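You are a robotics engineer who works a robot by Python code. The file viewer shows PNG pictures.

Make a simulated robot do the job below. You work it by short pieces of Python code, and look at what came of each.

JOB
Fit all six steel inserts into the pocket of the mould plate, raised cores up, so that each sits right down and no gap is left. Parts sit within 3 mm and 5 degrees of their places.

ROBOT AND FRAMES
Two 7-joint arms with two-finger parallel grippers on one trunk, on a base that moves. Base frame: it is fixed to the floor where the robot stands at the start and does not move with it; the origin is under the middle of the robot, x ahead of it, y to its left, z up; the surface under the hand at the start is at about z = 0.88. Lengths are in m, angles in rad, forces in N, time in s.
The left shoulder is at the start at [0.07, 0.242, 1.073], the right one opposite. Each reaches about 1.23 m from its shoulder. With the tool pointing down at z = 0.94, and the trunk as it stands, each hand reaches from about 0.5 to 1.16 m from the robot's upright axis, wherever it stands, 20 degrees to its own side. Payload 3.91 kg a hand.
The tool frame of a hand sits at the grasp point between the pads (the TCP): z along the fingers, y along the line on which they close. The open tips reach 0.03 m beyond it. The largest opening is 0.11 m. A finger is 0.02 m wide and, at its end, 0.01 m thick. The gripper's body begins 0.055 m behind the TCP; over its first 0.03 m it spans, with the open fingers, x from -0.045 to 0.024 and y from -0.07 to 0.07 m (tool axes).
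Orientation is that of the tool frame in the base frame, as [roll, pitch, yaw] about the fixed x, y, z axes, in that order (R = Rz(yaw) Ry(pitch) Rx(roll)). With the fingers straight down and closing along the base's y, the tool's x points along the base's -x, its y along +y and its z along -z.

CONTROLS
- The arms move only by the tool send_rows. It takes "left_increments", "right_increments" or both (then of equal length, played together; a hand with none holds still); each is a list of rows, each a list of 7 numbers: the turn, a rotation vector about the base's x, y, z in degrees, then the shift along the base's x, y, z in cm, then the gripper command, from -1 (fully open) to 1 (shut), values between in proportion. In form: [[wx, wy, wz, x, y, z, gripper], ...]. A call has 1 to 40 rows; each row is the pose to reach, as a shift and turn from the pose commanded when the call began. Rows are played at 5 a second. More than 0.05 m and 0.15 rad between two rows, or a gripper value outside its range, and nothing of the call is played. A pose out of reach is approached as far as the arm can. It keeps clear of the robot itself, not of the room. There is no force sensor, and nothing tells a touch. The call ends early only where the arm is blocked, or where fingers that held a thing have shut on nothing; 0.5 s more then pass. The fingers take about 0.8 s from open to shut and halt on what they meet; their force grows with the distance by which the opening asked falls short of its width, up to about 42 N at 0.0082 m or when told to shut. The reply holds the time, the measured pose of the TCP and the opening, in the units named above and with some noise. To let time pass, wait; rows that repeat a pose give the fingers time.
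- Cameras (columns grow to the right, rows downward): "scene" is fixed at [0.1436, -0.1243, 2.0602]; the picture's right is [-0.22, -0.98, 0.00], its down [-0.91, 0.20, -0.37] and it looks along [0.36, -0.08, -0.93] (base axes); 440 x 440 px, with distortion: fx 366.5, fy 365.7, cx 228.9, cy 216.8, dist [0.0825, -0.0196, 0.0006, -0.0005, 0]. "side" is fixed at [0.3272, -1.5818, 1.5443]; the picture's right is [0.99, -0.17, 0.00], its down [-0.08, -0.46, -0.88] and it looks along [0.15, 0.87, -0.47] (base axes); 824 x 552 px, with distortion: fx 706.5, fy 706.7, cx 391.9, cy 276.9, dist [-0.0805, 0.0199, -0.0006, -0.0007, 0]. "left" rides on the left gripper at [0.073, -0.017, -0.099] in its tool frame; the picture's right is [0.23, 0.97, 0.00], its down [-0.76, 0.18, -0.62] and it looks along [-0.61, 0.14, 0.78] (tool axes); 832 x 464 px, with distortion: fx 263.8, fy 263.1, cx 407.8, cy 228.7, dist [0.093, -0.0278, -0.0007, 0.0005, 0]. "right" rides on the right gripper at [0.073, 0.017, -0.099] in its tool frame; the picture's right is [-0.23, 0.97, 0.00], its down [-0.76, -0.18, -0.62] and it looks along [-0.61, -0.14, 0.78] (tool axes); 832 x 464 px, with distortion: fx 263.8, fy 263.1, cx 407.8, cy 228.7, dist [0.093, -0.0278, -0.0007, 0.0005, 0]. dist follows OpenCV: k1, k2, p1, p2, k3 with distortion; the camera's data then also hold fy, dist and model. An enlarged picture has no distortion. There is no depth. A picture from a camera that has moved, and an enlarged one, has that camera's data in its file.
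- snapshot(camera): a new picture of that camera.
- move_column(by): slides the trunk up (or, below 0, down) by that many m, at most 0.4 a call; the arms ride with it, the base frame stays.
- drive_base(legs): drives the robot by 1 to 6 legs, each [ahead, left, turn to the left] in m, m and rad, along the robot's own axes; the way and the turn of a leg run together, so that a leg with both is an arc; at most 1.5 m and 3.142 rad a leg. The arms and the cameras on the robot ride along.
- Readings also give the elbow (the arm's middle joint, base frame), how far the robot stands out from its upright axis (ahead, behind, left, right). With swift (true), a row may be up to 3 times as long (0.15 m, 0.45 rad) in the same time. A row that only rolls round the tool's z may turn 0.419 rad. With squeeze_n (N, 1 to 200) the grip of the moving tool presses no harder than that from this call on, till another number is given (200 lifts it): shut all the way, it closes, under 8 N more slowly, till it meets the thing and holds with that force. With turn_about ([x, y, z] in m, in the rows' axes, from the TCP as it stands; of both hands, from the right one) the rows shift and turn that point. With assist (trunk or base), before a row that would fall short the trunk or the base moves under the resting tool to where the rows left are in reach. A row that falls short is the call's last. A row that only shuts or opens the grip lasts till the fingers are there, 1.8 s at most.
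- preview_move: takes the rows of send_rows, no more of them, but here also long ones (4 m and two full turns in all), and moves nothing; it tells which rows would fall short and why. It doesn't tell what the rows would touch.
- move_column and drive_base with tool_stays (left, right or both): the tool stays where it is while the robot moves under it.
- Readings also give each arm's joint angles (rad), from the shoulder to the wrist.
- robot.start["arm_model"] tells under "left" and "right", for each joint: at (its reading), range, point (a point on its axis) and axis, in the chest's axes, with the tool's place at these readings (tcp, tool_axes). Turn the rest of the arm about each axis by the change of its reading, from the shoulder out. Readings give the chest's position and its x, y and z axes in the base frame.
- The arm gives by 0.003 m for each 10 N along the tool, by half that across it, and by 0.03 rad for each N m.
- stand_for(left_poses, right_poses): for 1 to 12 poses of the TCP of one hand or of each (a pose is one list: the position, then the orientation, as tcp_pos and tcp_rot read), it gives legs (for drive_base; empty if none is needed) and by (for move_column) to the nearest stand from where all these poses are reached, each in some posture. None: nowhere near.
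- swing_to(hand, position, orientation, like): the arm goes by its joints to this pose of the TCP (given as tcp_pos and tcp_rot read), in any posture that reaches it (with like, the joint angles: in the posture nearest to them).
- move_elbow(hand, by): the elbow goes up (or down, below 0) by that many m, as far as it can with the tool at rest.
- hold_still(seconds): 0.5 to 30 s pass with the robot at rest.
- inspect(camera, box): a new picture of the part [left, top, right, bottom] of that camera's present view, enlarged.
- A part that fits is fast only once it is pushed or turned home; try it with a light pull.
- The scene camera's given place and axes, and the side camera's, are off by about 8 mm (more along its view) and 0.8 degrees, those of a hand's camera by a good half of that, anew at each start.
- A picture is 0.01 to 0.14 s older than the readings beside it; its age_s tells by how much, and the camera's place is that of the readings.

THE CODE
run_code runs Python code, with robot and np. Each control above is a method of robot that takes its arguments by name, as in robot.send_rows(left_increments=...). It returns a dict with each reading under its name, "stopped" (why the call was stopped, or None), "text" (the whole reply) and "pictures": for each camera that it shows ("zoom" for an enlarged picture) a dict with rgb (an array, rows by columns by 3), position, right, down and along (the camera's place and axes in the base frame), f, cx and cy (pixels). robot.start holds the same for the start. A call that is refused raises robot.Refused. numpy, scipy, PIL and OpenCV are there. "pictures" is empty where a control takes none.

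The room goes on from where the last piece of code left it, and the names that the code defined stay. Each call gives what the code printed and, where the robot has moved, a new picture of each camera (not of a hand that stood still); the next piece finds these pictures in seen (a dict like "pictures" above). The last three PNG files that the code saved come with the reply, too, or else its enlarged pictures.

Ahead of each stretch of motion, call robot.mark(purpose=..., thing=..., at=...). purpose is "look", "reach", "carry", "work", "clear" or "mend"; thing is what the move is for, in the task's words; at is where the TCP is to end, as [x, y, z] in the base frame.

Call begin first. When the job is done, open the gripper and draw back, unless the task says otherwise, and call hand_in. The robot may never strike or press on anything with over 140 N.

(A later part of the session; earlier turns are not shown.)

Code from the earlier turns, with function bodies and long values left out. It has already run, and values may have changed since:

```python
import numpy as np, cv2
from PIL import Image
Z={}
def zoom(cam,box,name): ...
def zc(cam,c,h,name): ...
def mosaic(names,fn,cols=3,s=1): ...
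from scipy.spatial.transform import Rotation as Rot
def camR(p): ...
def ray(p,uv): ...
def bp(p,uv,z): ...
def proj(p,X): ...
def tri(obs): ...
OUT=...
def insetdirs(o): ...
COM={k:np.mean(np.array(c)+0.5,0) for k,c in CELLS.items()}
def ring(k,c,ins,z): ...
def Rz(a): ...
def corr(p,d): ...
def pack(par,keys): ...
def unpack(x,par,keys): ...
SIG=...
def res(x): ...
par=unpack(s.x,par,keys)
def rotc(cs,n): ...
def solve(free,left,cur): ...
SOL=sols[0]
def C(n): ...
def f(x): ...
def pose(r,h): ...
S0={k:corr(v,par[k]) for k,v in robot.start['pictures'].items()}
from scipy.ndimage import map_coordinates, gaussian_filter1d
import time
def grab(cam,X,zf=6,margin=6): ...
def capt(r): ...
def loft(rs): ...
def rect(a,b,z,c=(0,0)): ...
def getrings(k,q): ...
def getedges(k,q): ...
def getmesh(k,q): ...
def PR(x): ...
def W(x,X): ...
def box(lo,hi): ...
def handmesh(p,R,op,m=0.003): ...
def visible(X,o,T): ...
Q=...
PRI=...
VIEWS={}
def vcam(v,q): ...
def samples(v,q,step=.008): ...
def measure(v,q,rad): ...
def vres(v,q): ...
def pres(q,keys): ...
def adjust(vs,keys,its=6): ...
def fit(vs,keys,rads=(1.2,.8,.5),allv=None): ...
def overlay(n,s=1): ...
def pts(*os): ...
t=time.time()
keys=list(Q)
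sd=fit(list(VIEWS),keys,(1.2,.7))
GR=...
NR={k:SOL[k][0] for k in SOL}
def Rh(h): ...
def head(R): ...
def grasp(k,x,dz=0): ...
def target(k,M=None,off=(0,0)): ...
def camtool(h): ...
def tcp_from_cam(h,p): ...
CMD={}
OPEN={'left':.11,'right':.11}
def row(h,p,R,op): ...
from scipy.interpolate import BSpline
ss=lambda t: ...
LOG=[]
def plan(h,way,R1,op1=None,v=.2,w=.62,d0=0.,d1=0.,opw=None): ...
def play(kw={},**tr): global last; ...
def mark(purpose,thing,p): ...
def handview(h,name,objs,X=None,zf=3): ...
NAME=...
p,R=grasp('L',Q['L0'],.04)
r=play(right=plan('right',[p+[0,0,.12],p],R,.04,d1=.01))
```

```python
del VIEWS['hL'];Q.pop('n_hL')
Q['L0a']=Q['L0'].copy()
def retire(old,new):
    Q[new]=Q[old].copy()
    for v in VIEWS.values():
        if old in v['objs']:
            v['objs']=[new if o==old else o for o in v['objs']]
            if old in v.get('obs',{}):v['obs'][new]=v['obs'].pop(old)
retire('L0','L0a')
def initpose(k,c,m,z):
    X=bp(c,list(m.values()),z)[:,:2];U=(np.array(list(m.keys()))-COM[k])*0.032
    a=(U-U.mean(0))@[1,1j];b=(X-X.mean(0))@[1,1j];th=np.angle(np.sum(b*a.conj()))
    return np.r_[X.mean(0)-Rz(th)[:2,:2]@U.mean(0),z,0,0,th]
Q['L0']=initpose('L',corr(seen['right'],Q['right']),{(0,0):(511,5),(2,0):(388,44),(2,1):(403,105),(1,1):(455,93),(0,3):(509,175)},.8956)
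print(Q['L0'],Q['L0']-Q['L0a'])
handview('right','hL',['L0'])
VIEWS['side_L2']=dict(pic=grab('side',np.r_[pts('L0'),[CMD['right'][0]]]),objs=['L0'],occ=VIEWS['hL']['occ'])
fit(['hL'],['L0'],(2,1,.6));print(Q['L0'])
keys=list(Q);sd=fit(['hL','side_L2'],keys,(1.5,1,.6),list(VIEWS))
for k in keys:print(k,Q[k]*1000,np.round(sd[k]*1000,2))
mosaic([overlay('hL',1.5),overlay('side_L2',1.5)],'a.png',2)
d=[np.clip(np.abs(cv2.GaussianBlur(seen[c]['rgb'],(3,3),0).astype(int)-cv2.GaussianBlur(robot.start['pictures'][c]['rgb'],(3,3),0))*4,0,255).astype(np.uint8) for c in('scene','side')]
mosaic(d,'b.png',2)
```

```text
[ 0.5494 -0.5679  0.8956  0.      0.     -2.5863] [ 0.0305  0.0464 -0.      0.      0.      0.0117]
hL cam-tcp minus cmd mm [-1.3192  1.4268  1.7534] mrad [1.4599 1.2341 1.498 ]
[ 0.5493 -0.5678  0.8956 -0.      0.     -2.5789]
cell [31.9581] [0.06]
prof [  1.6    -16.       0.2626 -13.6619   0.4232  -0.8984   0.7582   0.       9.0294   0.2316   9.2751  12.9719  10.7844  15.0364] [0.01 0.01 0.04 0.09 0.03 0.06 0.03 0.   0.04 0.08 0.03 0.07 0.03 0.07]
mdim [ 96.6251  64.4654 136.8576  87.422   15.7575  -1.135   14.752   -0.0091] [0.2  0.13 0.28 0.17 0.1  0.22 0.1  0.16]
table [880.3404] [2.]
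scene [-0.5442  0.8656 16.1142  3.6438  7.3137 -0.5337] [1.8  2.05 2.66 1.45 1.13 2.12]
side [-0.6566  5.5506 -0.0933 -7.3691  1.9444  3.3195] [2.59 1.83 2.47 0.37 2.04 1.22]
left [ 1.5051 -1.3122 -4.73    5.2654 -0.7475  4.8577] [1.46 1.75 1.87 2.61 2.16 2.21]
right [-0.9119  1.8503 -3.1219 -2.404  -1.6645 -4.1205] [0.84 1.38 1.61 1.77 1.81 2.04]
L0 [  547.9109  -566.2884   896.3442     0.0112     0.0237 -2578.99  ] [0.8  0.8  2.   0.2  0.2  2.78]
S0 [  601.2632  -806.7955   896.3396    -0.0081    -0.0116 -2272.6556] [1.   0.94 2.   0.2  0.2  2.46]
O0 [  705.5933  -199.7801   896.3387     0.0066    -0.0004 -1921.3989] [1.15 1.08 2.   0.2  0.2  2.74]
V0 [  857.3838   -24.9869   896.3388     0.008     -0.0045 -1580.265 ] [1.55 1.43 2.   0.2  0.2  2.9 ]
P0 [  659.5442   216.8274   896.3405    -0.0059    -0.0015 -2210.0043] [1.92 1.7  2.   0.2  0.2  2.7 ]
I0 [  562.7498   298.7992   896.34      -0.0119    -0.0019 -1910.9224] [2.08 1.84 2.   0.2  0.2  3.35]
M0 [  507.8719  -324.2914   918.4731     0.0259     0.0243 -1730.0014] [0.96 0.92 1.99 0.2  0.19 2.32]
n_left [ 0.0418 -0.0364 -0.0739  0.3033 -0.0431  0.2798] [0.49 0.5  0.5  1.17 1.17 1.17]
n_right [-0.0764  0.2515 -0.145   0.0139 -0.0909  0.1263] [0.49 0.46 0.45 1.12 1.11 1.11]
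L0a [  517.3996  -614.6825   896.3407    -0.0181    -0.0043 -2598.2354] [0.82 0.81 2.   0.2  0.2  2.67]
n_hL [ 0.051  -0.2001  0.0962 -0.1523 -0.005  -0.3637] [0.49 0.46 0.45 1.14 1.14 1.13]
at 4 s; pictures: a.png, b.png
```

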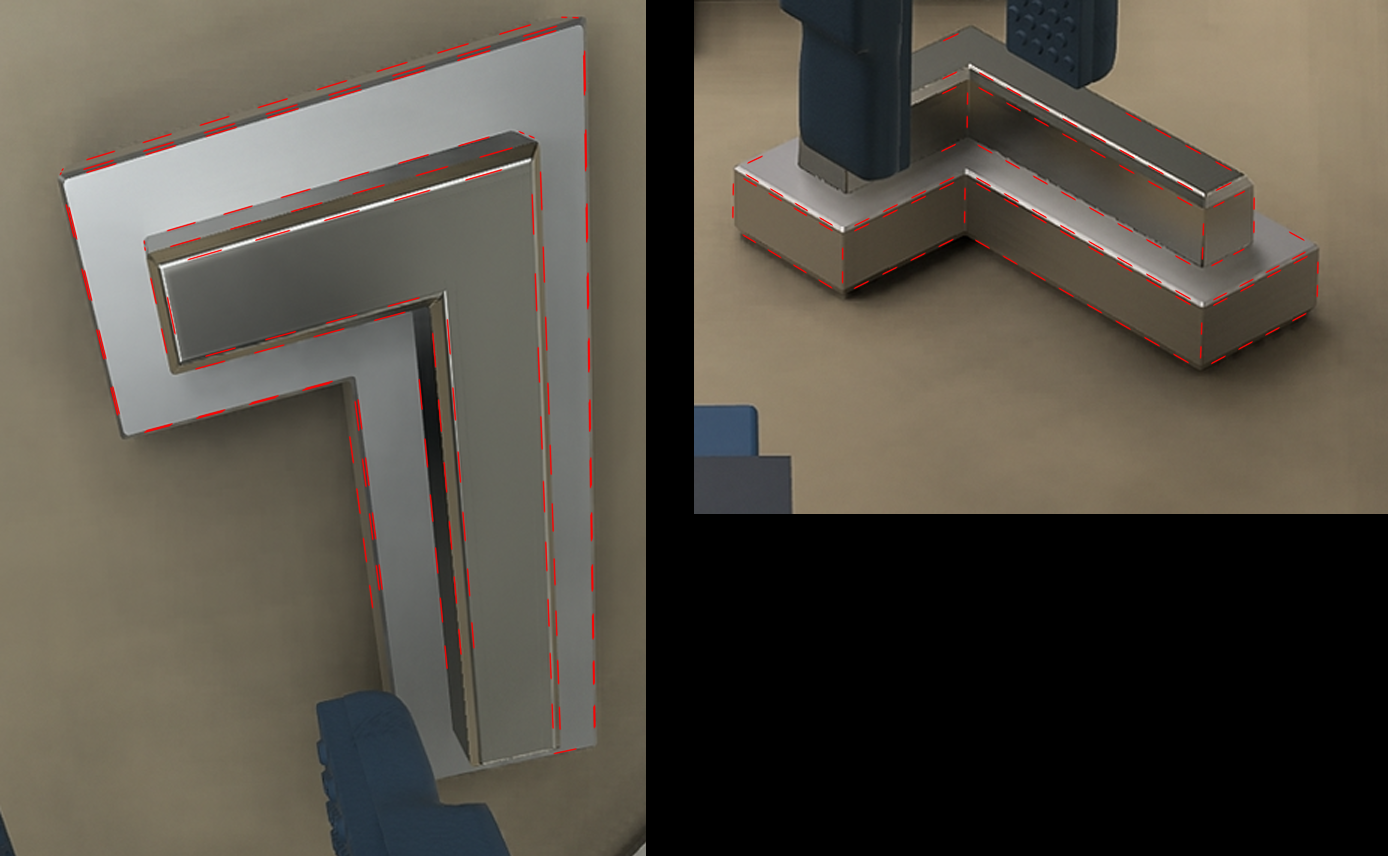

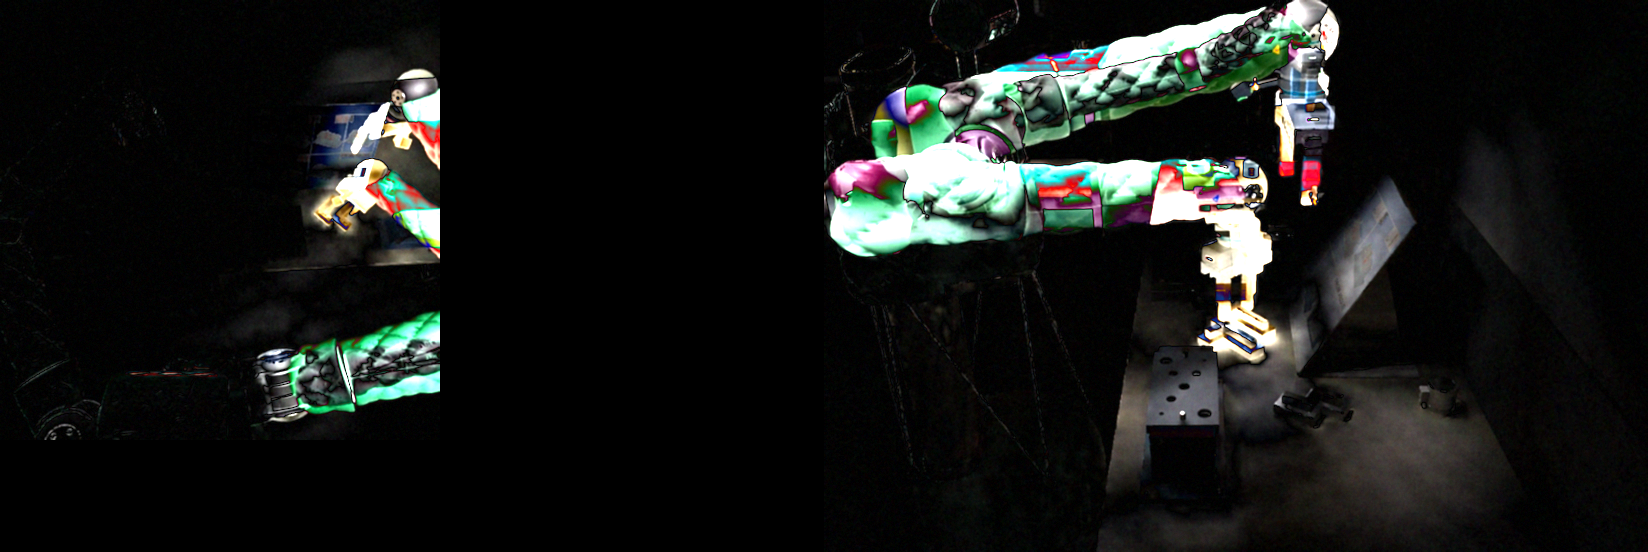

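```python
p,R=VIEWS['hL']['tcp']
cs=vcam(VIEWS['side_L2'],Q);ch=vcam(VIEWS['hL'],Q)
X,e=tri([(cs,((1007-694)/1.5,54/1.5)),(ch,(317/1.5,703/1.5))]);print('pad corner in tool',R.T@(X-p),e)
T=np.array([[x,y,z] for x in(.01,-.01) for y in(-.03,-.02,.02,.03) for z in(.03,.0)])@R.T+p
ims=[]
for cam,zf,s in(('side',6,3),('right',5,1)):
    g=grab(cam,T,zf);c=corr(g,Q[cam]);im=cv2.resize(g['rgb'],None,fx=s,fy=s,interpolation=cv2.INTER_CUBIC);im=(255*(im/255)**.7).astype(np.uint8)
    for u in proj(c,T):cv2.circle(im,tuple(np.round((u+.5)*s-.5).astype(int).tolist()),2,(255,0,0),-1)
    ims.append(im)
mosaic(ims,'a.png',2)
```

```text
pad corner in tool [0.0075 0.0216 0.0307] [np.float64(0.0), np.float64(0.0)]
at 4 s; pictures: a.png
```

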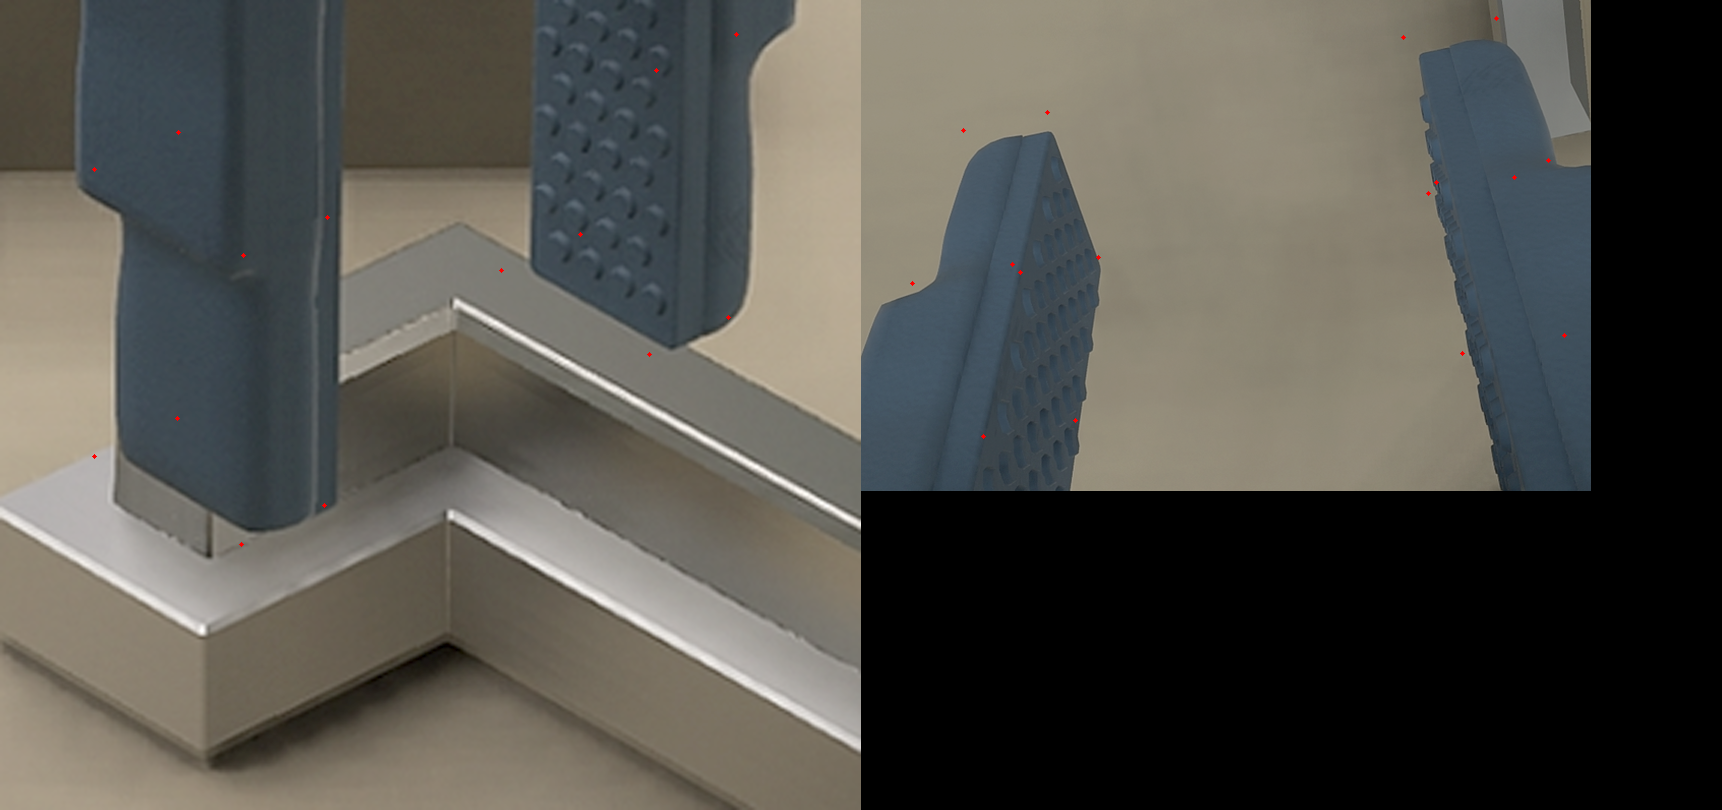

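```python
Q['pad']=np.array([.0095,.0005,.03]);PRI['pad']=(Q['pad'].copy(),np.array([.001,.0005,.0003]))
gs=grab('side',T,6);gr=grab('right',T,5)
tl=tcp_from_cam('left',robot.start['pictures']['left']);tr_=VIEWS['hL']['tcp'];tr0=tcp_from_cam('right',robot.start['pictures']['right'])
d3=lambda u:(np.array(u)+.5)/3-.5
PADS=[(gs,'side',tr_,.04,1,1,d3((532,270)),2),(gs,'side',tr_,.04,-1,1,d3((674,349)),2),(gs,'side',tr_,.04,-1,-1,d3((337,507)),2),
(gr,'right',tr_,.04,1,-1,(191,131),2),(gr,'right',tr_,.04,-1,-1,(240,266),2),(gr,'right',tr_,.04,1,1,(558,53),2),
(Z['d_hand'],'side',tr0,.11,1,1,(233,391),2),(Z['d_hand'],'side',tr0,.11,-1,1,(286,389),2),
(Z['l_f1'],'left',tl,.11,1,-1,(503,67),2),(Z['l_f1'],'left',tl,.11,-1,-1,(505,163),2),(Z['l_f2'],'left',tl,.11,1,1,(297,54),2),(Z['l_f2'],'left',tl,.11,-1,1,(253,138),2)]
def padres(q):
    return np.concatenate([(proj(corr(g,q[c]),t[1]@[sx*q['pad'][0],sy*(op/2+q['pad'][1]),q['pad'][2]]+t[0])[0]-uv)/sg_ for g,c,t,op,sx,sy,uv,sg_ in PADS])
pres0=pres
def pres(q,keys):
    return np.r_[pres0(q,keys),padres(q)] if 'pad' in keys else pres0(q,keys)
print(padres(Q))
keys=list(Q);sd=adjust(list(VIEWS),keys,10)
for k in keys:print(k,Q[k]*1000,np.round(sd[k]*1000,2))
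print(padres(Q))
p,R=grasp('L',Q['L0'])
B0=np.array([0.6042,-0.7217,0.8841]);nb=np.cross(np.array([0.6864,-0.3103,0.8848])-B0,np.array([0.7568,-0.7451,1.1426])-B0);nb/=-np.linalg.norm(nb)
def bodypts(p,R):return np.array([[x,y,z] for x in(-.045,.024) for y in(-.07,.07) for z in(-.055,-.1)])@R.T+p
print(p,head(R),'board clearance',((bodypts(p,R)-B0)@nb).min())
```

```text
[-3.9613  0.091  -4.1835  0.2026 -3.4303 -0.362  -3.7344 -7.2082 -3.8315 -5.9254 -5.4875 -6.2694 -1.3697  0.7322 -3.7358  0.228   6.4641 -2.6725  5.9729
  0.3764  5.3136 -3.3685  5.478  -3.64  ]
cell [31.9812] [0.04]
prof [  1.6    -16.       0.2633 -13.6704   0.4264  -0.9      0.761    0.       9.0349   0.2396   9.2816  12.9889  10.7903  15.0594] [0.01 0.01 0.04 0.09 0.03 0.06 0.03 0.   0.04 0.08 0.03 0.06 0.03 0.06]
mdim [ 96.7147  64.5136 136.9891  87.4949  15.7683  -1.1368  14.7646  -0.0086] [0.13 0.08 0.16 0.1  0.1  0.22 0.1  0.16]
table [880.052] [0.45]
scene [-0.4805  2.6619 14.3597  3.4048  6.8914 -1.0826] [1.32 1.8  1.2  1.4  0.88 0.98]
side [-2.056   5.7489 -0.6347 -7.2768  1.4828  2.954 ] [1.21 0.56 1.35 0.36 0.99 0.75]
left [ 3.5418 -1.7023 -5.3536  7.3905 -0.6838  3.0392] [0.36 0.45 0.55 2.43 1.81 1.5 ]
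right [-1.9324  0.599  -3.9453 -2.1309 -1.6236 -4.3343] [0.24 0.34 0.57 1.69 1.34 1.34]
L0 [  546.0936  -565.6681   896.0485     0.0114     0.0246 -2578.8592] [0.25 0.34 0.45 0.2  0.2  1.96]
S0 [  599.6093  -806.3701   896.0474    -0.0101    -0.0102 -2272.0344] [0.35 0.42 0.45 0.2  0.2  1.37]
O0 [  703.6932  -198.7656   896.0539     0.0045     0.0007 -1920.8364] [0.5  0.46 0.45 0.2  0.2  1.85]
V0 [  855.5485   -23.6883   896.0497     0.0052    -0.0058 -1579.3402] [0.72 0.61 0.45 0.2  0.2  2.18]
P0 [  657.3548   218.2331   896.0517    -0.0071    -0.007  -2209.6683] [0.88 0.79 0.45 0.2  0.2  1.93]
I0 [  560.4314   300.2592   896.0517    -0.012     -0.0012 -1910.2021] [0.96 0.9  0.45 0.2  0.2  2.68]
M0 [  505.8726  -323.5384   918.2068     0.0291     0.0223 -1729.4146] [0.36 0.42 0.45 0.2  0.19 1.15]
n_left [-0.0966 -0.0974 -0.2175  0.4272 -0.3117  0.9984] [0.47 0.45 0.43 1.15 1.16 1.11]
n_right [ 0.7348  0.1611 -0.3245  0.167   0.7176  0.1616] [0.36 0.38 0.39 1.05 1.07 1.09]
L0a [  515.5752  -614.1994   896.0606    -0.0127    -0.0034 -2597.858 ] [0.26 0.34 0.45 0.2  0.2  1.76]
n_hL [-0.396   0.0172  0.3121 -0.4509 -0.4096 -0.5303] [0.31 0.36 0.4  1.1  1.09 1.13]
pad [ 9.4913  0.7996 29.9938] [0.12 0.13 0.3 ]
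[-0.1312 -0.2814 -0.362  -0.1871 -0.3511 -0.4181  0.0326 -0.4889 -0.5058 -0.1078  0.0799  0.424   1.0385  0.5924 -1.3695  0.0987  0.1446 -0.3908  0.015
  2.2562 -0.2416 -0.6352  0.3677 -1.2633]
[ 0.5529 -0.5614  0.928 ] 122.24225153848826 board clearance 0.050571118724417365
at 4 s; pictures: 090_zoom.png, 092_zoom.png, 093_zoom.png
```

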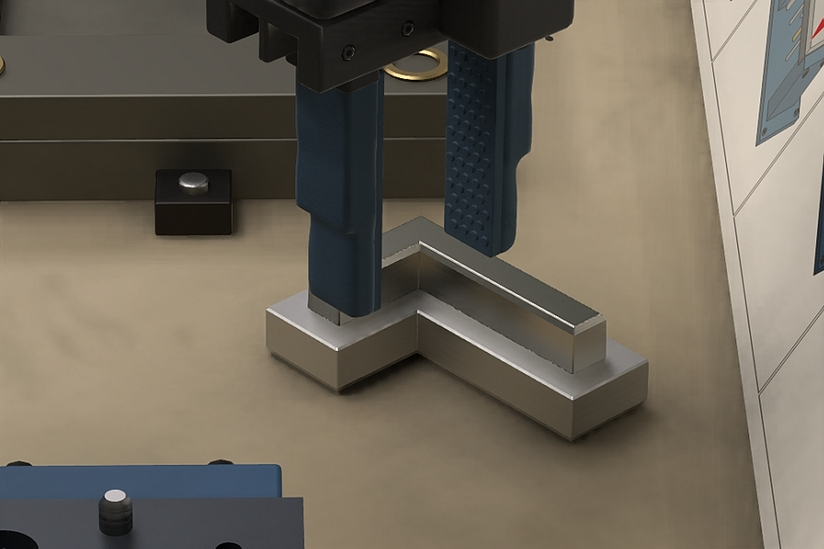

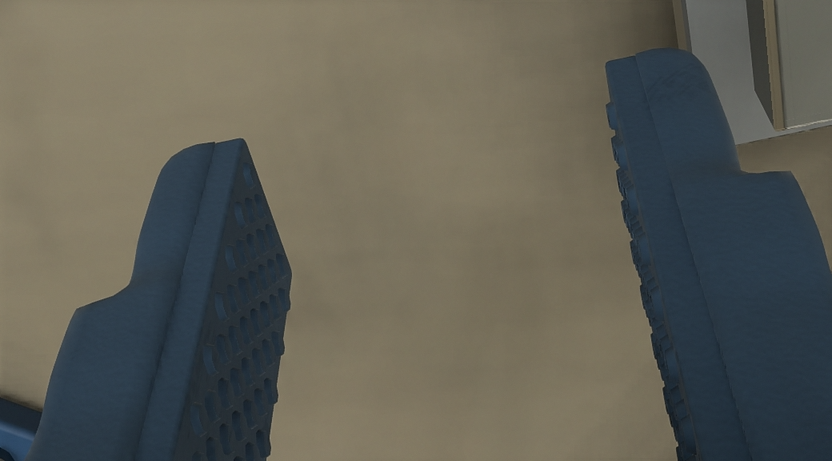

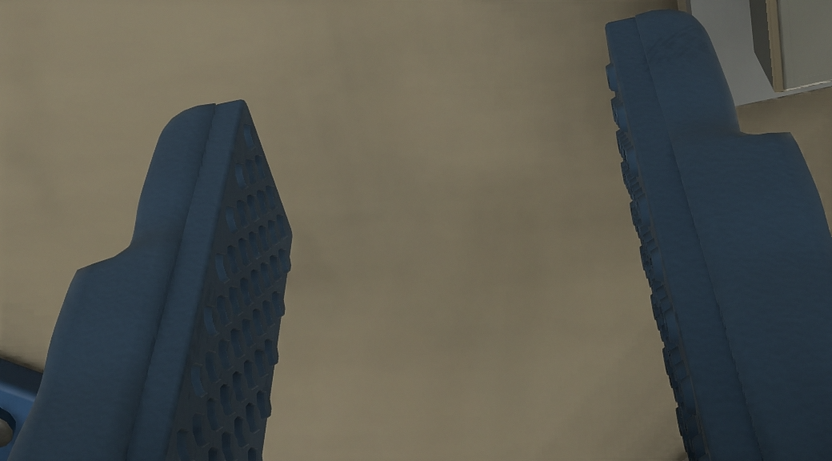

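```python
def now(h):
    p,R=tcp_from_cam(h,robot.snapshot(camera=h)['pictures'][h]);return p,R
def err(h):
    p,R=now(h);return p-CMD[h][0],R@CMD[h][1].T
e,eR=err('right');e[2]*=.5
p,R=grasp('L',Q['L0'])
mark('reach',NAME['L'],p)
pc=p-e
r=play(right=plan('right',[pc+[0,0,.042],pc+[0,0,.025],pc],eR.T@R,.034,v=.1,d1=.02))
Q['L01']=Q['L0'].copy()
handview('right','gL',['L01'])
fit(['gL'],['L01'],(2,1,.6));print((Q['L01']-Q['L0'])*1000)
p,R=grasp('L',Q['L01']);pn,Rn=VIEWS['gL']['tcp'];print('grasp point in tool mm',Rn.T@(p-pn)*1000,head(R)-head(Rn))
mosaic([overlay('gL',1.2),grab('side',pts('L0'))['rgb']],'a.png',2)
```

```text
right 7 rows t 6.1 cmd [ 0.5542 -0.5628  0.9272] err mm [-1.0783  0.627   1.528 ] mrad [-4.1  4.4 -2. ] open 0.0341 elbow [0.0963, -0.7761, 1.1519] q [0.141, 1.716, -0.124, 2.128, 1.693, -1.511, 1.546] chest [0.0081, -0.0045, 1.0718]
gL cam-tcp minus cmd mm [-2.2581  0.6563  1.2429] mrad [-3.8564  3.8633 -3.9443]
[-0.9789  0.0763 -0.0182 -0.0049 -0.0135 -2.2472]
grasp point in tool mm [0.723  0.4163 0.3801] 0.18231846271602592
at 6 s; pictures: scene, right, side, a.png
```

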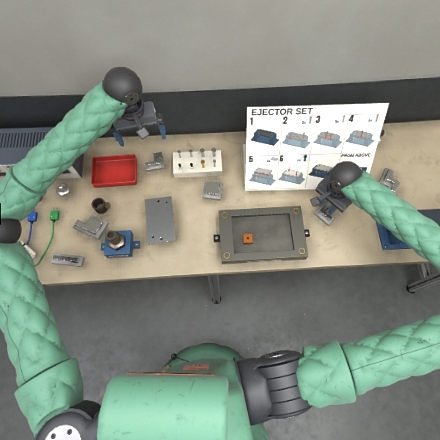

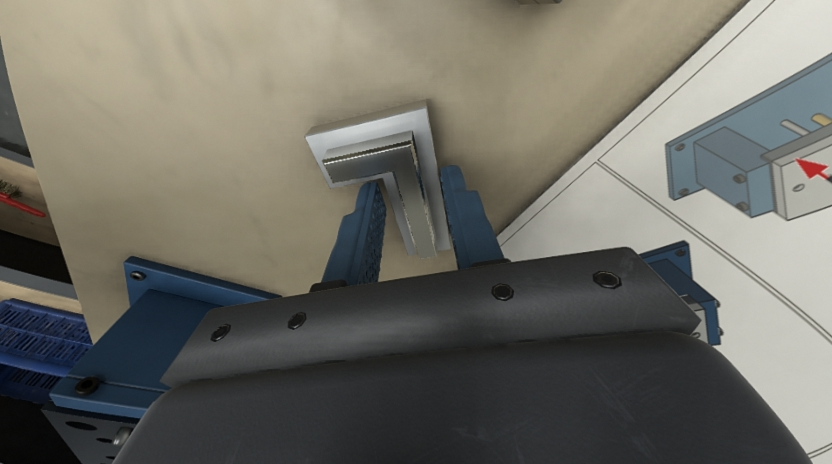

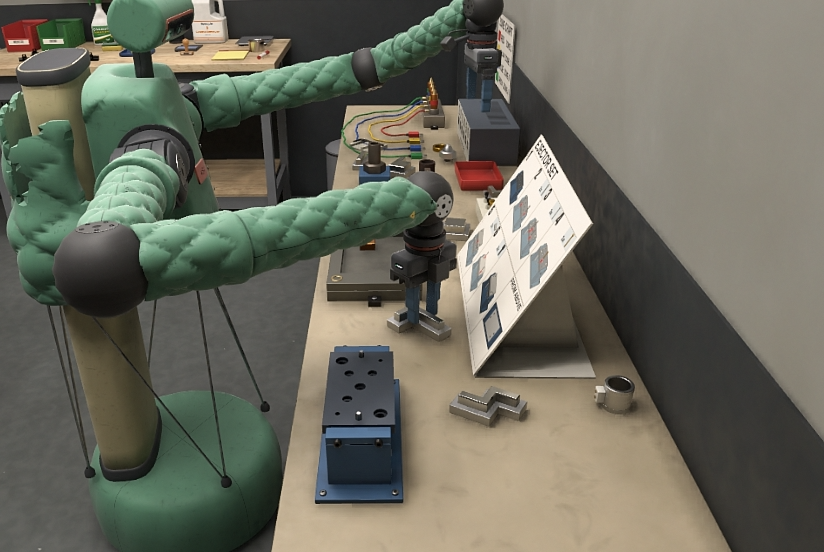

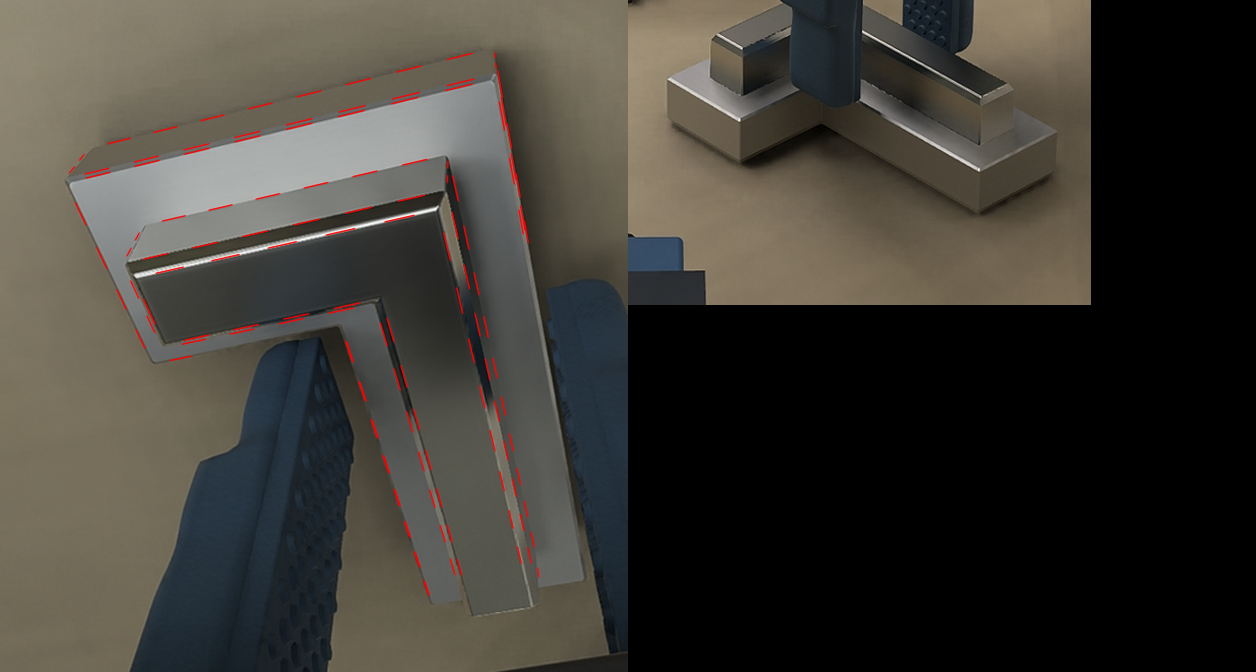

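```python
def close(h,k):
    r=play(**{h:[(*CMD[h],0.)]});ok=abs(r[h+'_opening']-GR[k][2]+.001)<.004 and not r['stopped']
    assert ok,r['text']
def xpose(p,R):return np.r_[p,Rot.from_matrix(R).as_euler('xyz')]
def rel(p,R,x):return R.T@(x[:3]-p),R.T@PR(x)
def app(p,R,t):return xpose(p+R@t[0],R@t[1])
INH=rel(*VIEWS['gL']['tcp'],Q['L01'])
close('right','L')
p,R=grasp('L',target('L'),.026)
mark('carry',NAME['L'],grasp('L',target('L'))[0])
e=np.array([-.0013,.0008,0]);p0=CMD['right'][0];pc=p-e
r=play(right=plan('right',[p0+[0,0,.04],p0+[0,0,.08],pc+[0,0,.035],pc],R,v=.16,d0=.02,d1=.02))
pn,Rn=now('right');Q['Lh']=app(pn,Rn,INH)
handview('right','pL',['Lh','M0'])
mosaic([overlay('pL',1)],'a.png',1)
```

```text
right 1 rows t 6.6 cmd [ 0.5542 -0.5628  0.9272] err mm [-0.9783  0.227   1.828 ] mrad [-3.6  9.4 -2. ] open 0.0133 elbow [0.0963, -0.7761, 1.1519] q [0.143, 1.716, -0.126, 2.126, 1.695, -1.513, 1.545] chest [0.0081, -0.0044, 1.0718]
right 13 rows t 10.2 cmd [ 0.4759 -0.3679  0.9762] err mm [-2.4113  0.2146  2.3952] mrad [ 0.1 -3.1 -3. ] open 0.0133 elbow [0.1496, -0.7415, 1.2721] q [-0.211, 1.95, 0.328, 2.452, 1.874, -1.347, 1.112] chest [0.0093, -0.0043, 1.0721]
pL cam-tcp minus cmd mm [-2.4475  1.5394  2.0265] mrad [-2.1628 -5.3094 -2.0721]
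at 10 s; pictures: scene, right, side, a.png
```

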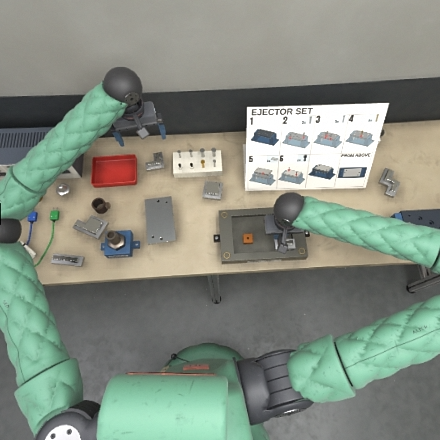

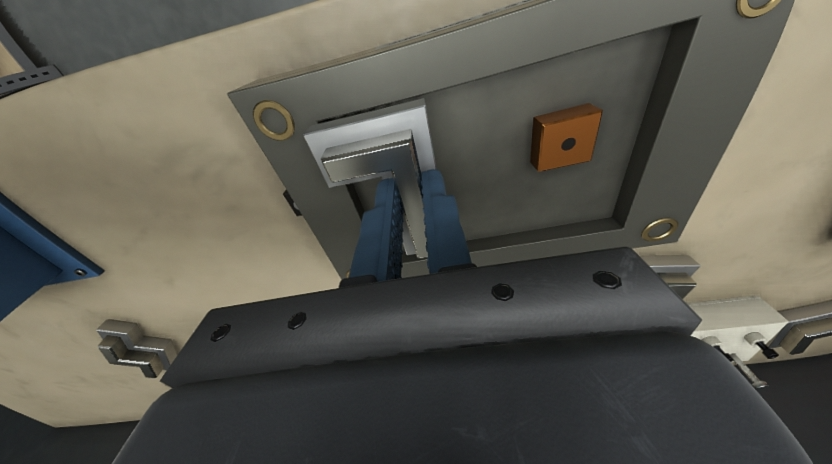

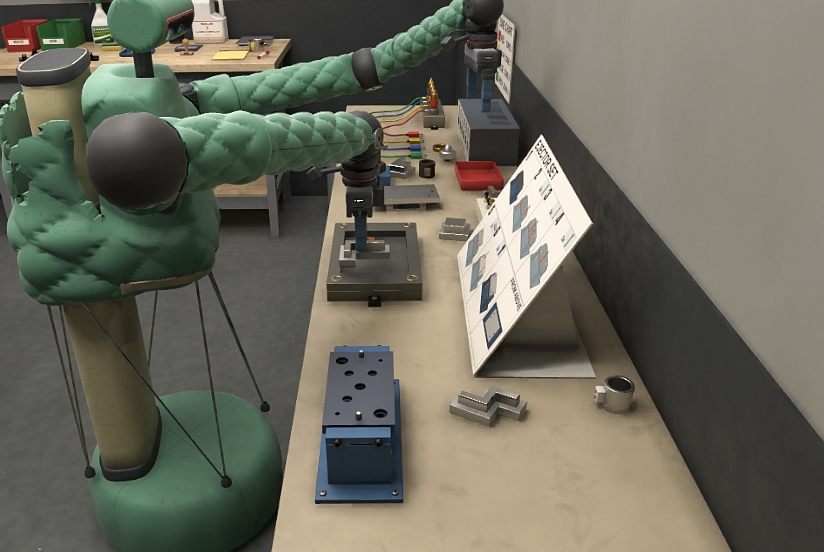

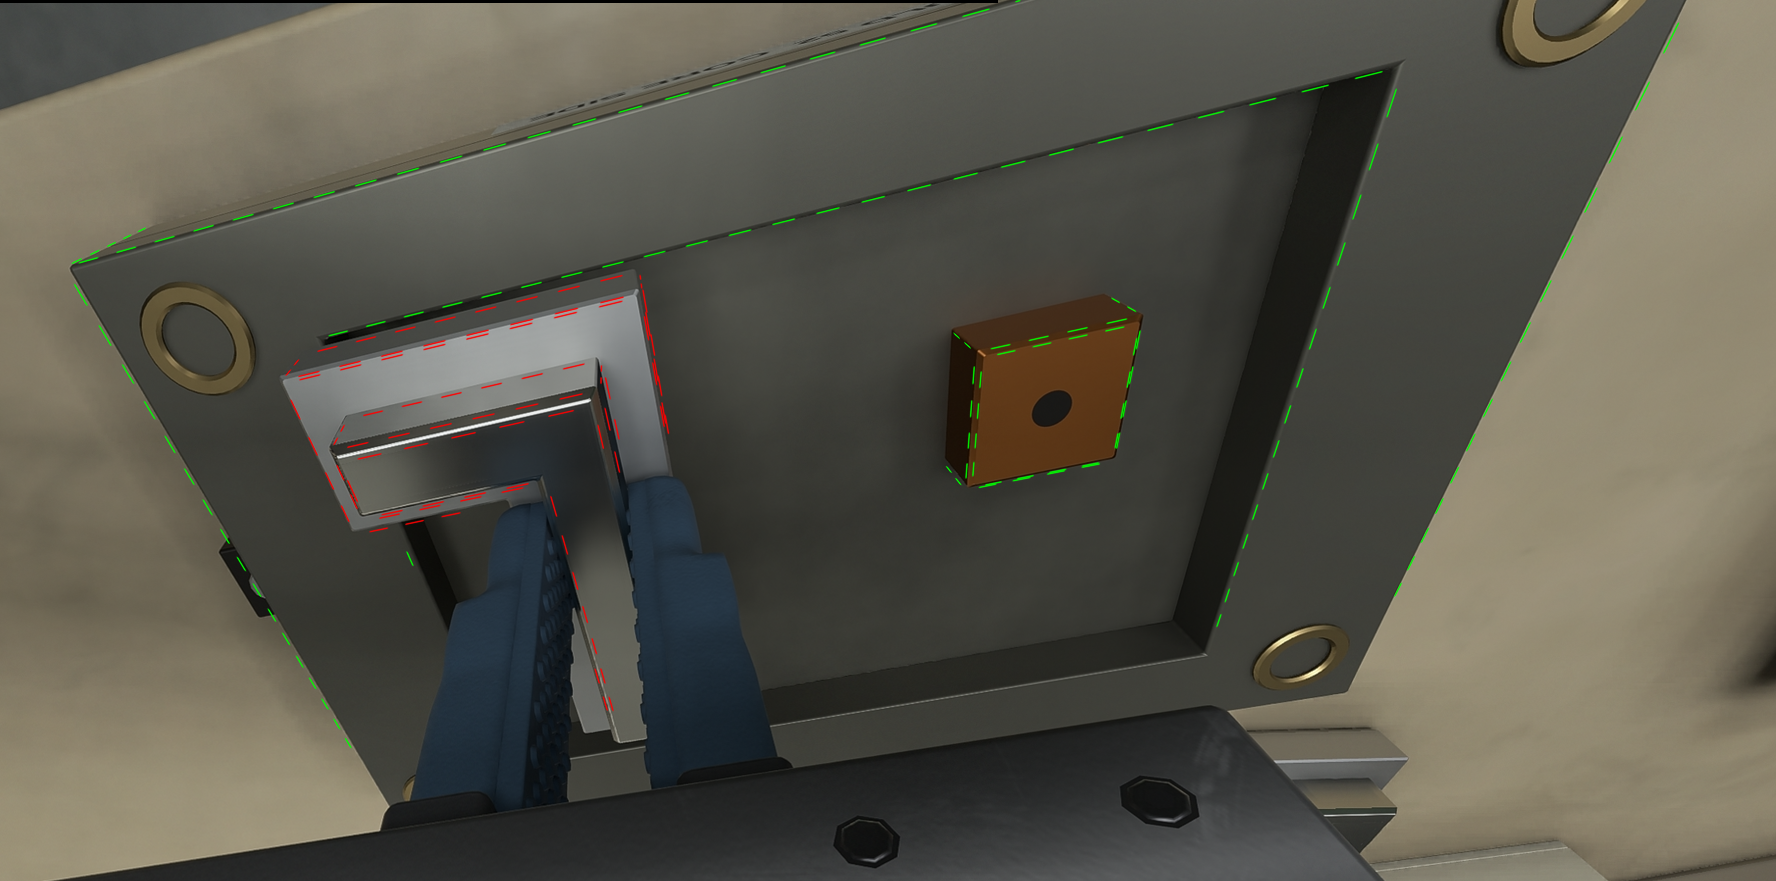

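```python
def handmesh(p,R,op,m=0.002,h=None):
    T=box([-.045-m,-.07,-.2],[.020,.07,-.056])
    for s in(1,-1):
        T+=box([-.01-m,s*(op/2-m*.6),0],[.01+m,s*(op/2+.01+m),.03+m*.6])+box([-.011-m,s*(op/2-m*.6),-.056],[.011+m,s*(op/2+.016+m),.004])
    if h:
        t=camtool(h)[0];T+=box(t+[-.05,-.025,-.045],t+[.04,.025,.015])+box([-.045,-.07,-.25],[.04,.07,-.07])
    return np.array(T,float)@R.T+p
def inM(x,k):
    t=target(k);M=Q['M0'];return np.round(PR(M).T@(x[:3]-t[:3])*1000,2),np.round(np.degrees(PR(M).T@Rot.from_matrix(PR(x)@PR(t).T).as_rotvec()),2)
def fixedviews(h,name,objs,cams=('side','scene')):
    occ=handmesh(*VIEWS[name]['tcp'],last[h+'_opening'],h=h)
    for c in cams:VIEWS[name+'_'+c]=dict(pic=grab(c,pts('M0'),6,2),objs=objs,occ=occ)
    return [name]+[name+'_'+c for c in cams]
VIEWS['pL']['occ']=handmesh(*VIEWS['pL']['tcp'],.0133)
VIEWS['gL']['objs']=['L0'];VIEWS['gL']['obs']={'L0':VIEWS['gL']['obs']['L01']};Q.pop('L01');adjust(['gL'],['n_gL'],10)
fit(['pL'],['Lh','n_pL'],(2.5,1.5,1,.6));print('hand only',inM(Q['Lh'],'L'),Q['n_pL']*1000)
vs=fixedviews('right','pL',['Lh','M0'])
keys=list(Q);sd=fit(vs,keys,(1.2,.7,.5),list(VIEWS));print('all',inM(Q['Lh'],'L'),sd['Lh']*1000)
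for k in keys:print(k,Q[k]*1000,np.round(sd[k]*1000,2))
mosaic([overlay('pL',1),np.hstack([cv2.resize(overlay(n,1.7),(880,700)) for n in vs[1:]])],'a.png',1)
```

```text
hand only (array([ 0.1 , -2.58, 27.13]), array([ 0.19,  0.23, -0.14])) [-0.6325  0.219  -0.608  -0.3016 -0.5478  3.0019]
all (array([ 0.15, -2.74, 27.49]), array([ 0.18,  0.23, -0.12])) [0.2775 0.317  0.4247 2.1481 3.324  1.777 ]
cell [31.9958] [0.04]
prof [  1.6    -16.       0.2729 -13.683    0.4121  -0.8943   0.7708   0.       9.0508   0.2469   9.2906  12.9842  10.7995  15.0768] [0.01 0.01 0.04 0.08 0.03 0.06 0.02 0.   0.04 0.08 0.03 0.06 0.03 0.06]
mdim [ 96.8443  64.5412 137.0967  87.4661  15.7407  -1.1806  14.7531  -0.0887] [0.11 0.07 0.14 0.09 0.06 0.13 0.06 0.12]
table [879.9201] [0.42]
scene [-2.1113  1.6175 14.0229  2.569   7.897  -0.6085] [1.13 1.57 1.14 1.23 0.81 0.89]
side [-2.7173  5.6211 -1.363  -7.3586  1.9135  3.2863] [1.11 0.53 1.25 0.33 0.9  0.66]
left [ 3.6036 -1.7854 -5.3274  6.8316 -1.0998  3.7411] [0.35 0.44 0.54 2.35 1.79 1.44]
right [-1.9246  0.6579 -4.3004 -2.196  -1.7894 -2.8104] [0.2  0.29 0.47 1.13 1.08 1.09]
L0 [  546.0012  -565.5522   895.9221     0.0155     0.0393 -2581.0704] [0.22 0.27 0.42 0.2  0.2  1.62]
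S0 [  599.4233  -806.4207   895.9139    -0.0112    -0.0108 -2272.5683] [0.34 0.39 0.42 0.2  0.2  1.27]
O0 [  703.8887  -198.4883   895.9188     0.0035     0.0007 -1921.3486] [0.43 0.39 0.42 0.2  0.2  1.79]
V0 [  855.7559   -23.4999   895.9172     0.0057    -0.0058 -1580.2284] [0.64 0.55 0.42 0.2  0.2  2.1 ]
P0 [  657.7533   218.6327   895.9209    -0.0069    -0.008  -2210.5005] [0.78 0.71 0.42 0.2  0.2  1.86]
I0 [  560.9012   300.7611   895.9197    -0.0123    -0.002  -1910.8743] [0.84 0.81 0.42 0.2  0.2  2.64]
M0 [  505.9315  -323.1721   918.0793     0.0399     0.0173 -1729.3252] [0.3  0.32 0.42 0.2  0.19 1.01]
n_left [ 0.0123 -0.0943 -0.1039  0.3614 -0.2543  1.1721] [0.44 0.44 0.42 1.15 1.15 1.11]
n_right [ 0.7645  0.0415 -0.1578  0.1999  0.5909 -0.922 ] [0.33 0.36 0.33 0.94 0.86 0.84]
L0a [  515.4433  -614.0654   895.9277    -0.0114    -0.0035 -2598.663 ] [0.23 0.28 0.42 0.2  0.2  1.66]
n_hL [-0.5118 -0.2262  0.5592 -0.3188 -0.8216 -0.3131] [0.28 0.31 0.33 1.07 1.05 1.06]
pad [ 9.4876  0.8215 29.9956] [0.12 0.13 0.3 ]
n_gL [ 0.7763  0.2774 -0.1522 -0.3962  0.7552 -0.7171] [0.26 0.29 0.33 1.11 1.07 1.04]
Lh [  470.6685  -374.3915   945.5703     3.0773     4.0937 -1731.3293] [0.28 0.32 0.42 2.15 3.32 1.78]
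n_pL [-0.4591  0.1224 -0.3207  0.2039 -0.0438  1.7481] [0.33 0.28 0.3  0.97 0.88 0.86]
at 10 s; pictures: a.png
```

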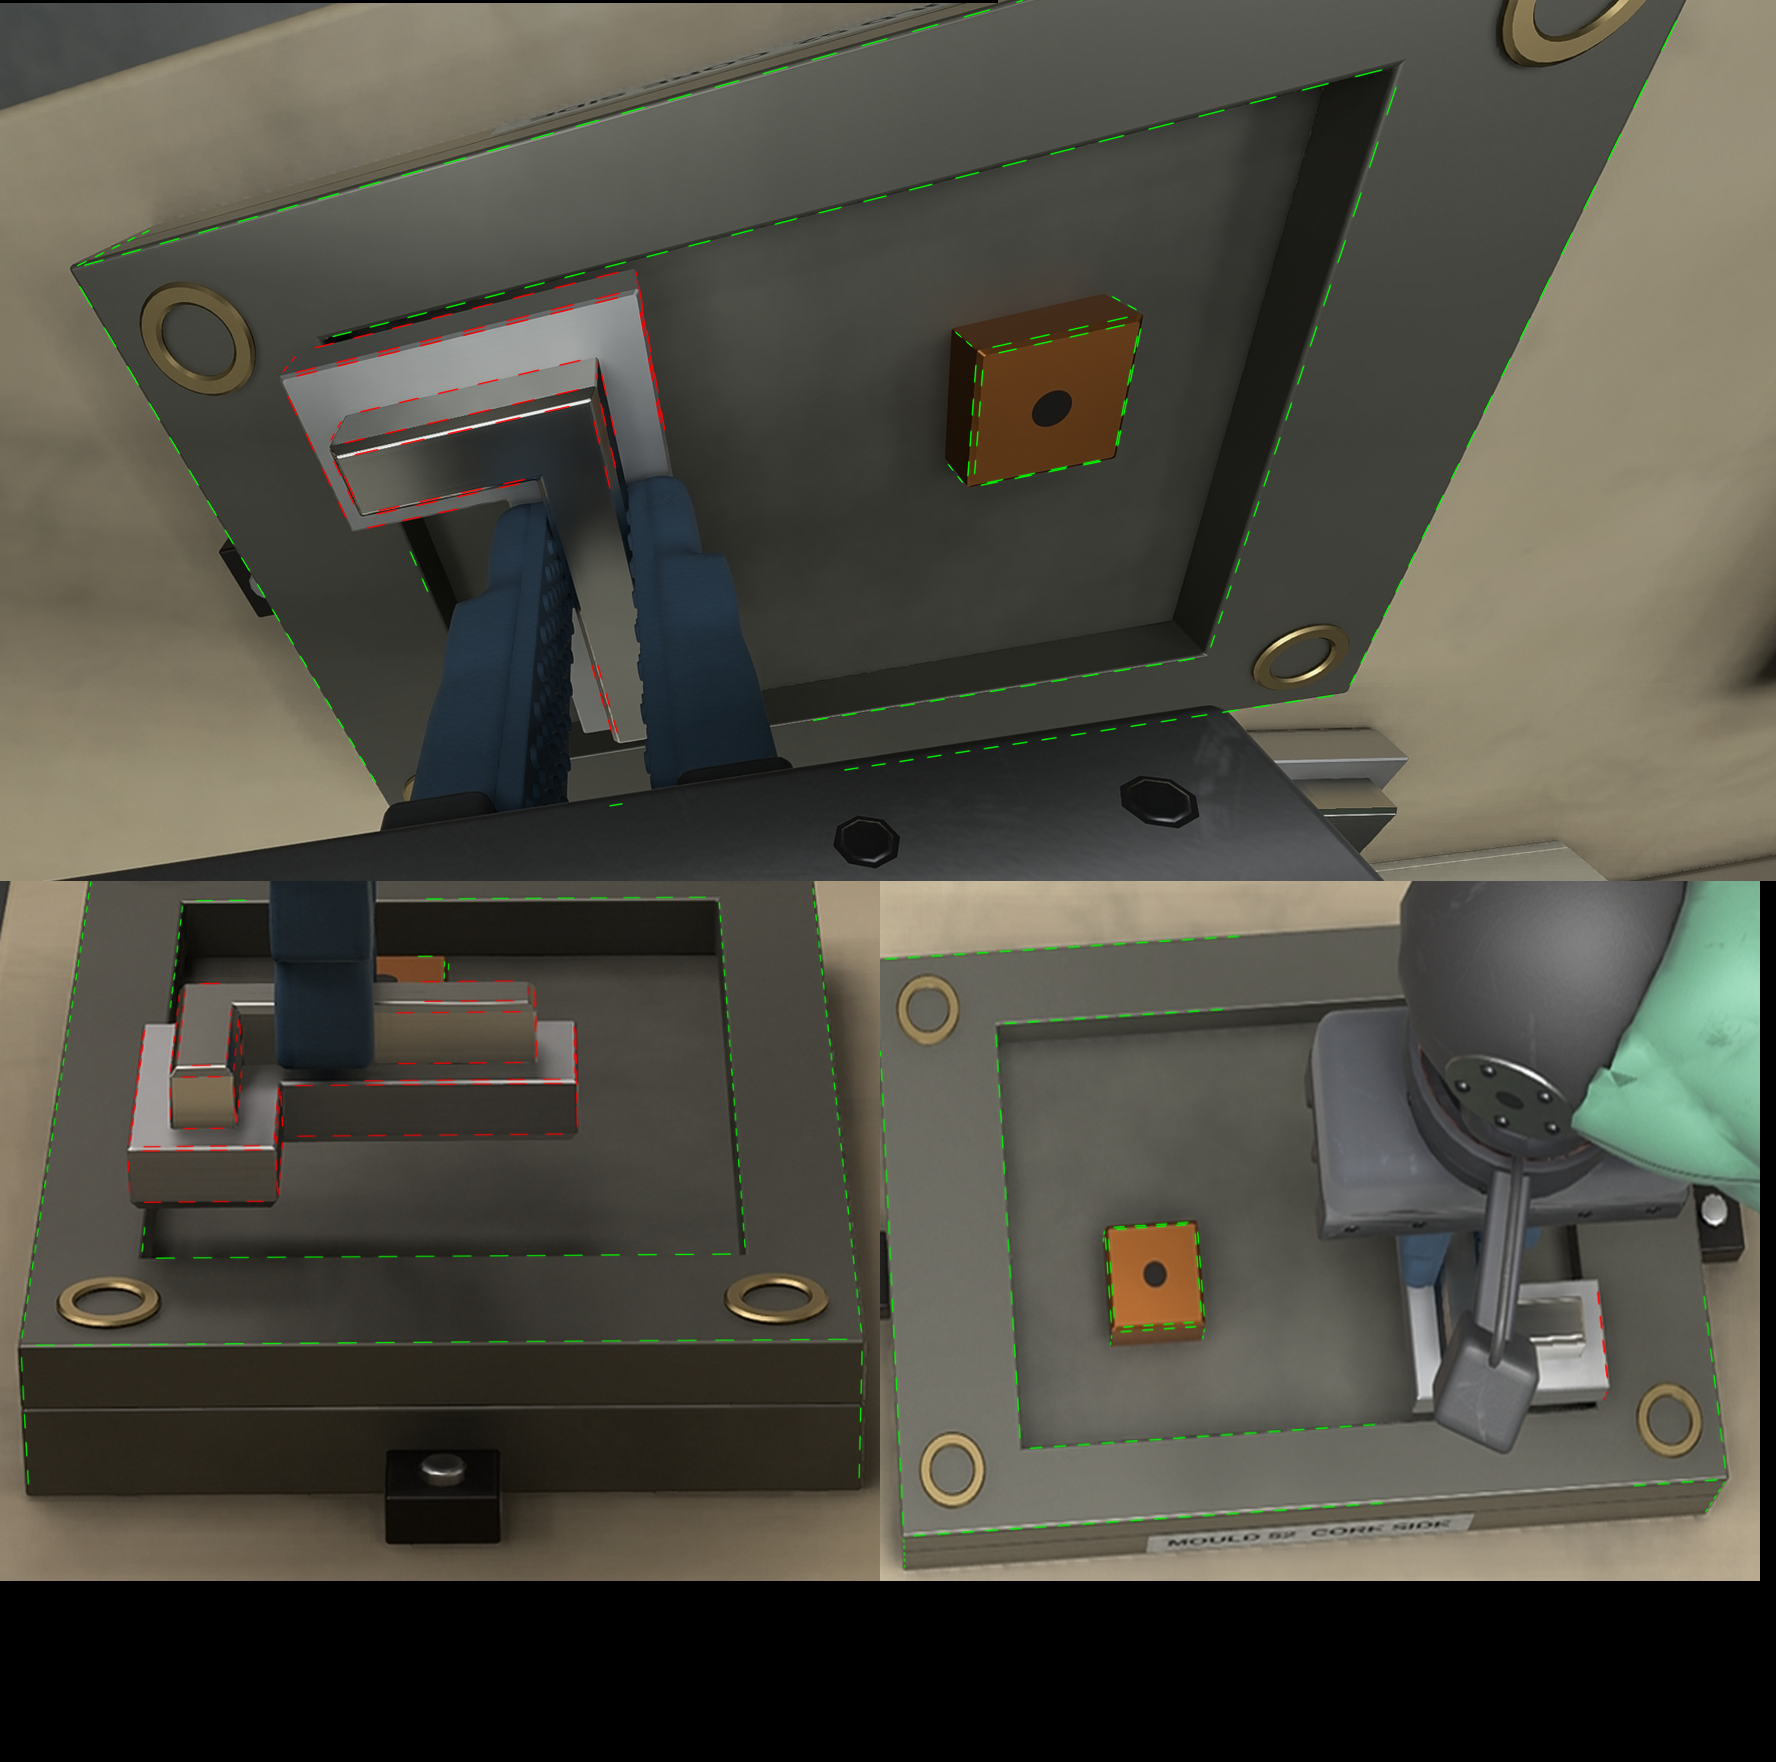

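```python
def handmesh(p,R,op,m=0.002,h=None):
    T=box([-.045-m,-.07,-.2],[.024,.07,-.055])
    for s in(1,-1):
        T+=box([-.01-m,s*(op/2-m*.6),0],[.01+m,s*(op/2+.01+m),.03+m*.6])+box([-.011-m,s*(op/2-m*.6),-.056],[.011+m,s*(op/2+.016+m),.004])
    if h:
        t=camtool(h)[0];T+=box(t+[-.05,-.02,-.045],t+[.03,.02,.012])+box([-.045,-.07,-.25],[.035,.07,-.07])
    return np.array(T,float)@R.T+p
def aim(h,k,dz,off=(0,0),tilt=1.):
    x=Q[k+'h'];t=target(k,off=off);rv=Rot.from_matrix(PR(t)@PR(x).T).as_rotvec();rv[:2]*=tilt;dR=Rot.from_rotvec(rv).as_matrix()
    return t[:3]+[0,0,dz]+dR@(CMD[h][0]-x[:3]),dR@CMD[h][1]
PLACED=[]
def look(h,k,name,prev,rads=(2,1.2,.7,.5),cams=('side',)):
    inh=rel(*VIEWS[prev]['tcp'],Q[k+'h'] if k+'h' in Q else Q[k+'0'])
    if k+'h' in Q:retire(k+'h',k+'h_'+prev)
    Q[k+'h']=app(*now(h),inh);objs=[k+'h','M0']+[a+'p' for a in PLACED]
    handview(h,name,objs)
    fit([name],[k+'h','n_'+name],rads);print(name,'hand only',inM(Q[k+'h'],k),Q['n_'+name]*1000)
    vs=fixedviews(h,name,objs,cams)
    fit(vs,[k+'h','n_'+name]+[a+'p' for a in PLACED],(1,.6,.5));print(name,'all',inM(Q[k+'h'],k))
    for a in PLACED:print('  ',a,inM(Q[a+'p'],a))
    p,R=VIEWS[name]['tcp'];print('grasp point in tool',R.T@(grasp(k,Q[k+'h'])[0]-p)*1000)
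    a=overlay(name,1);b=overlay(vs[1],1.5);s=min(1,1000/a.shape[1],800/a.shape[0]);a=overlay(name,s)
    H=max(a.shape[0],b.shape[0]);Image.fromarray(np.hstack([np.pad(i,((0,H-i.shape[0]),(0,0),(0,0))) for i in(a,b)])).save('a.png')
def insert(h,k,off=(0,0),dz=-.0007):
    p,R=aim(h,k,dz,off,.7);H=CMD[h][0][2]-p[2]
    return play(**{h:plan(h,[p+[0,0,H-.004],p+[0,0,.014],p],R,v=.025,d1=.018)})
r=insert('right','L',(.0002,-.0002))
look('right','L','iL','pL')
```

```text
right 8 rows t 12.1 cmd [ 0.4785 -0.3683  0.948 ] err mm [-1.776  -0.6234  3.0179] mrad [ 0.1 -1.2  2. ] open 0.0133 elbow [0.1601, -0.7368, 1.2704] q [-0.265, 1.957, 0.309, 2.454, 1.822, -1.3, 1.115] chest [0.0088, -0.004, 1.0723]
iL cam-tcp minus cmd mm [-2.4233 -0.1275  3.494 ] mrad [ 0.1821 -2.733   2.9126]
iL hand only (array([ 0.25,  1.11, -0.28]), array([-0.36, -0.87,  0.02])) [1.3983 0.2353 0.4992 0.424  1.161  1.8569]
iL all (array([-0.08,  1.06,  0.07]), array([-0.19,  0.17,  0.23]))
grasp point in tool [0.4929 1.3736 1.301 ]
at 12 s; pictures: scene, right, side, a.png
```

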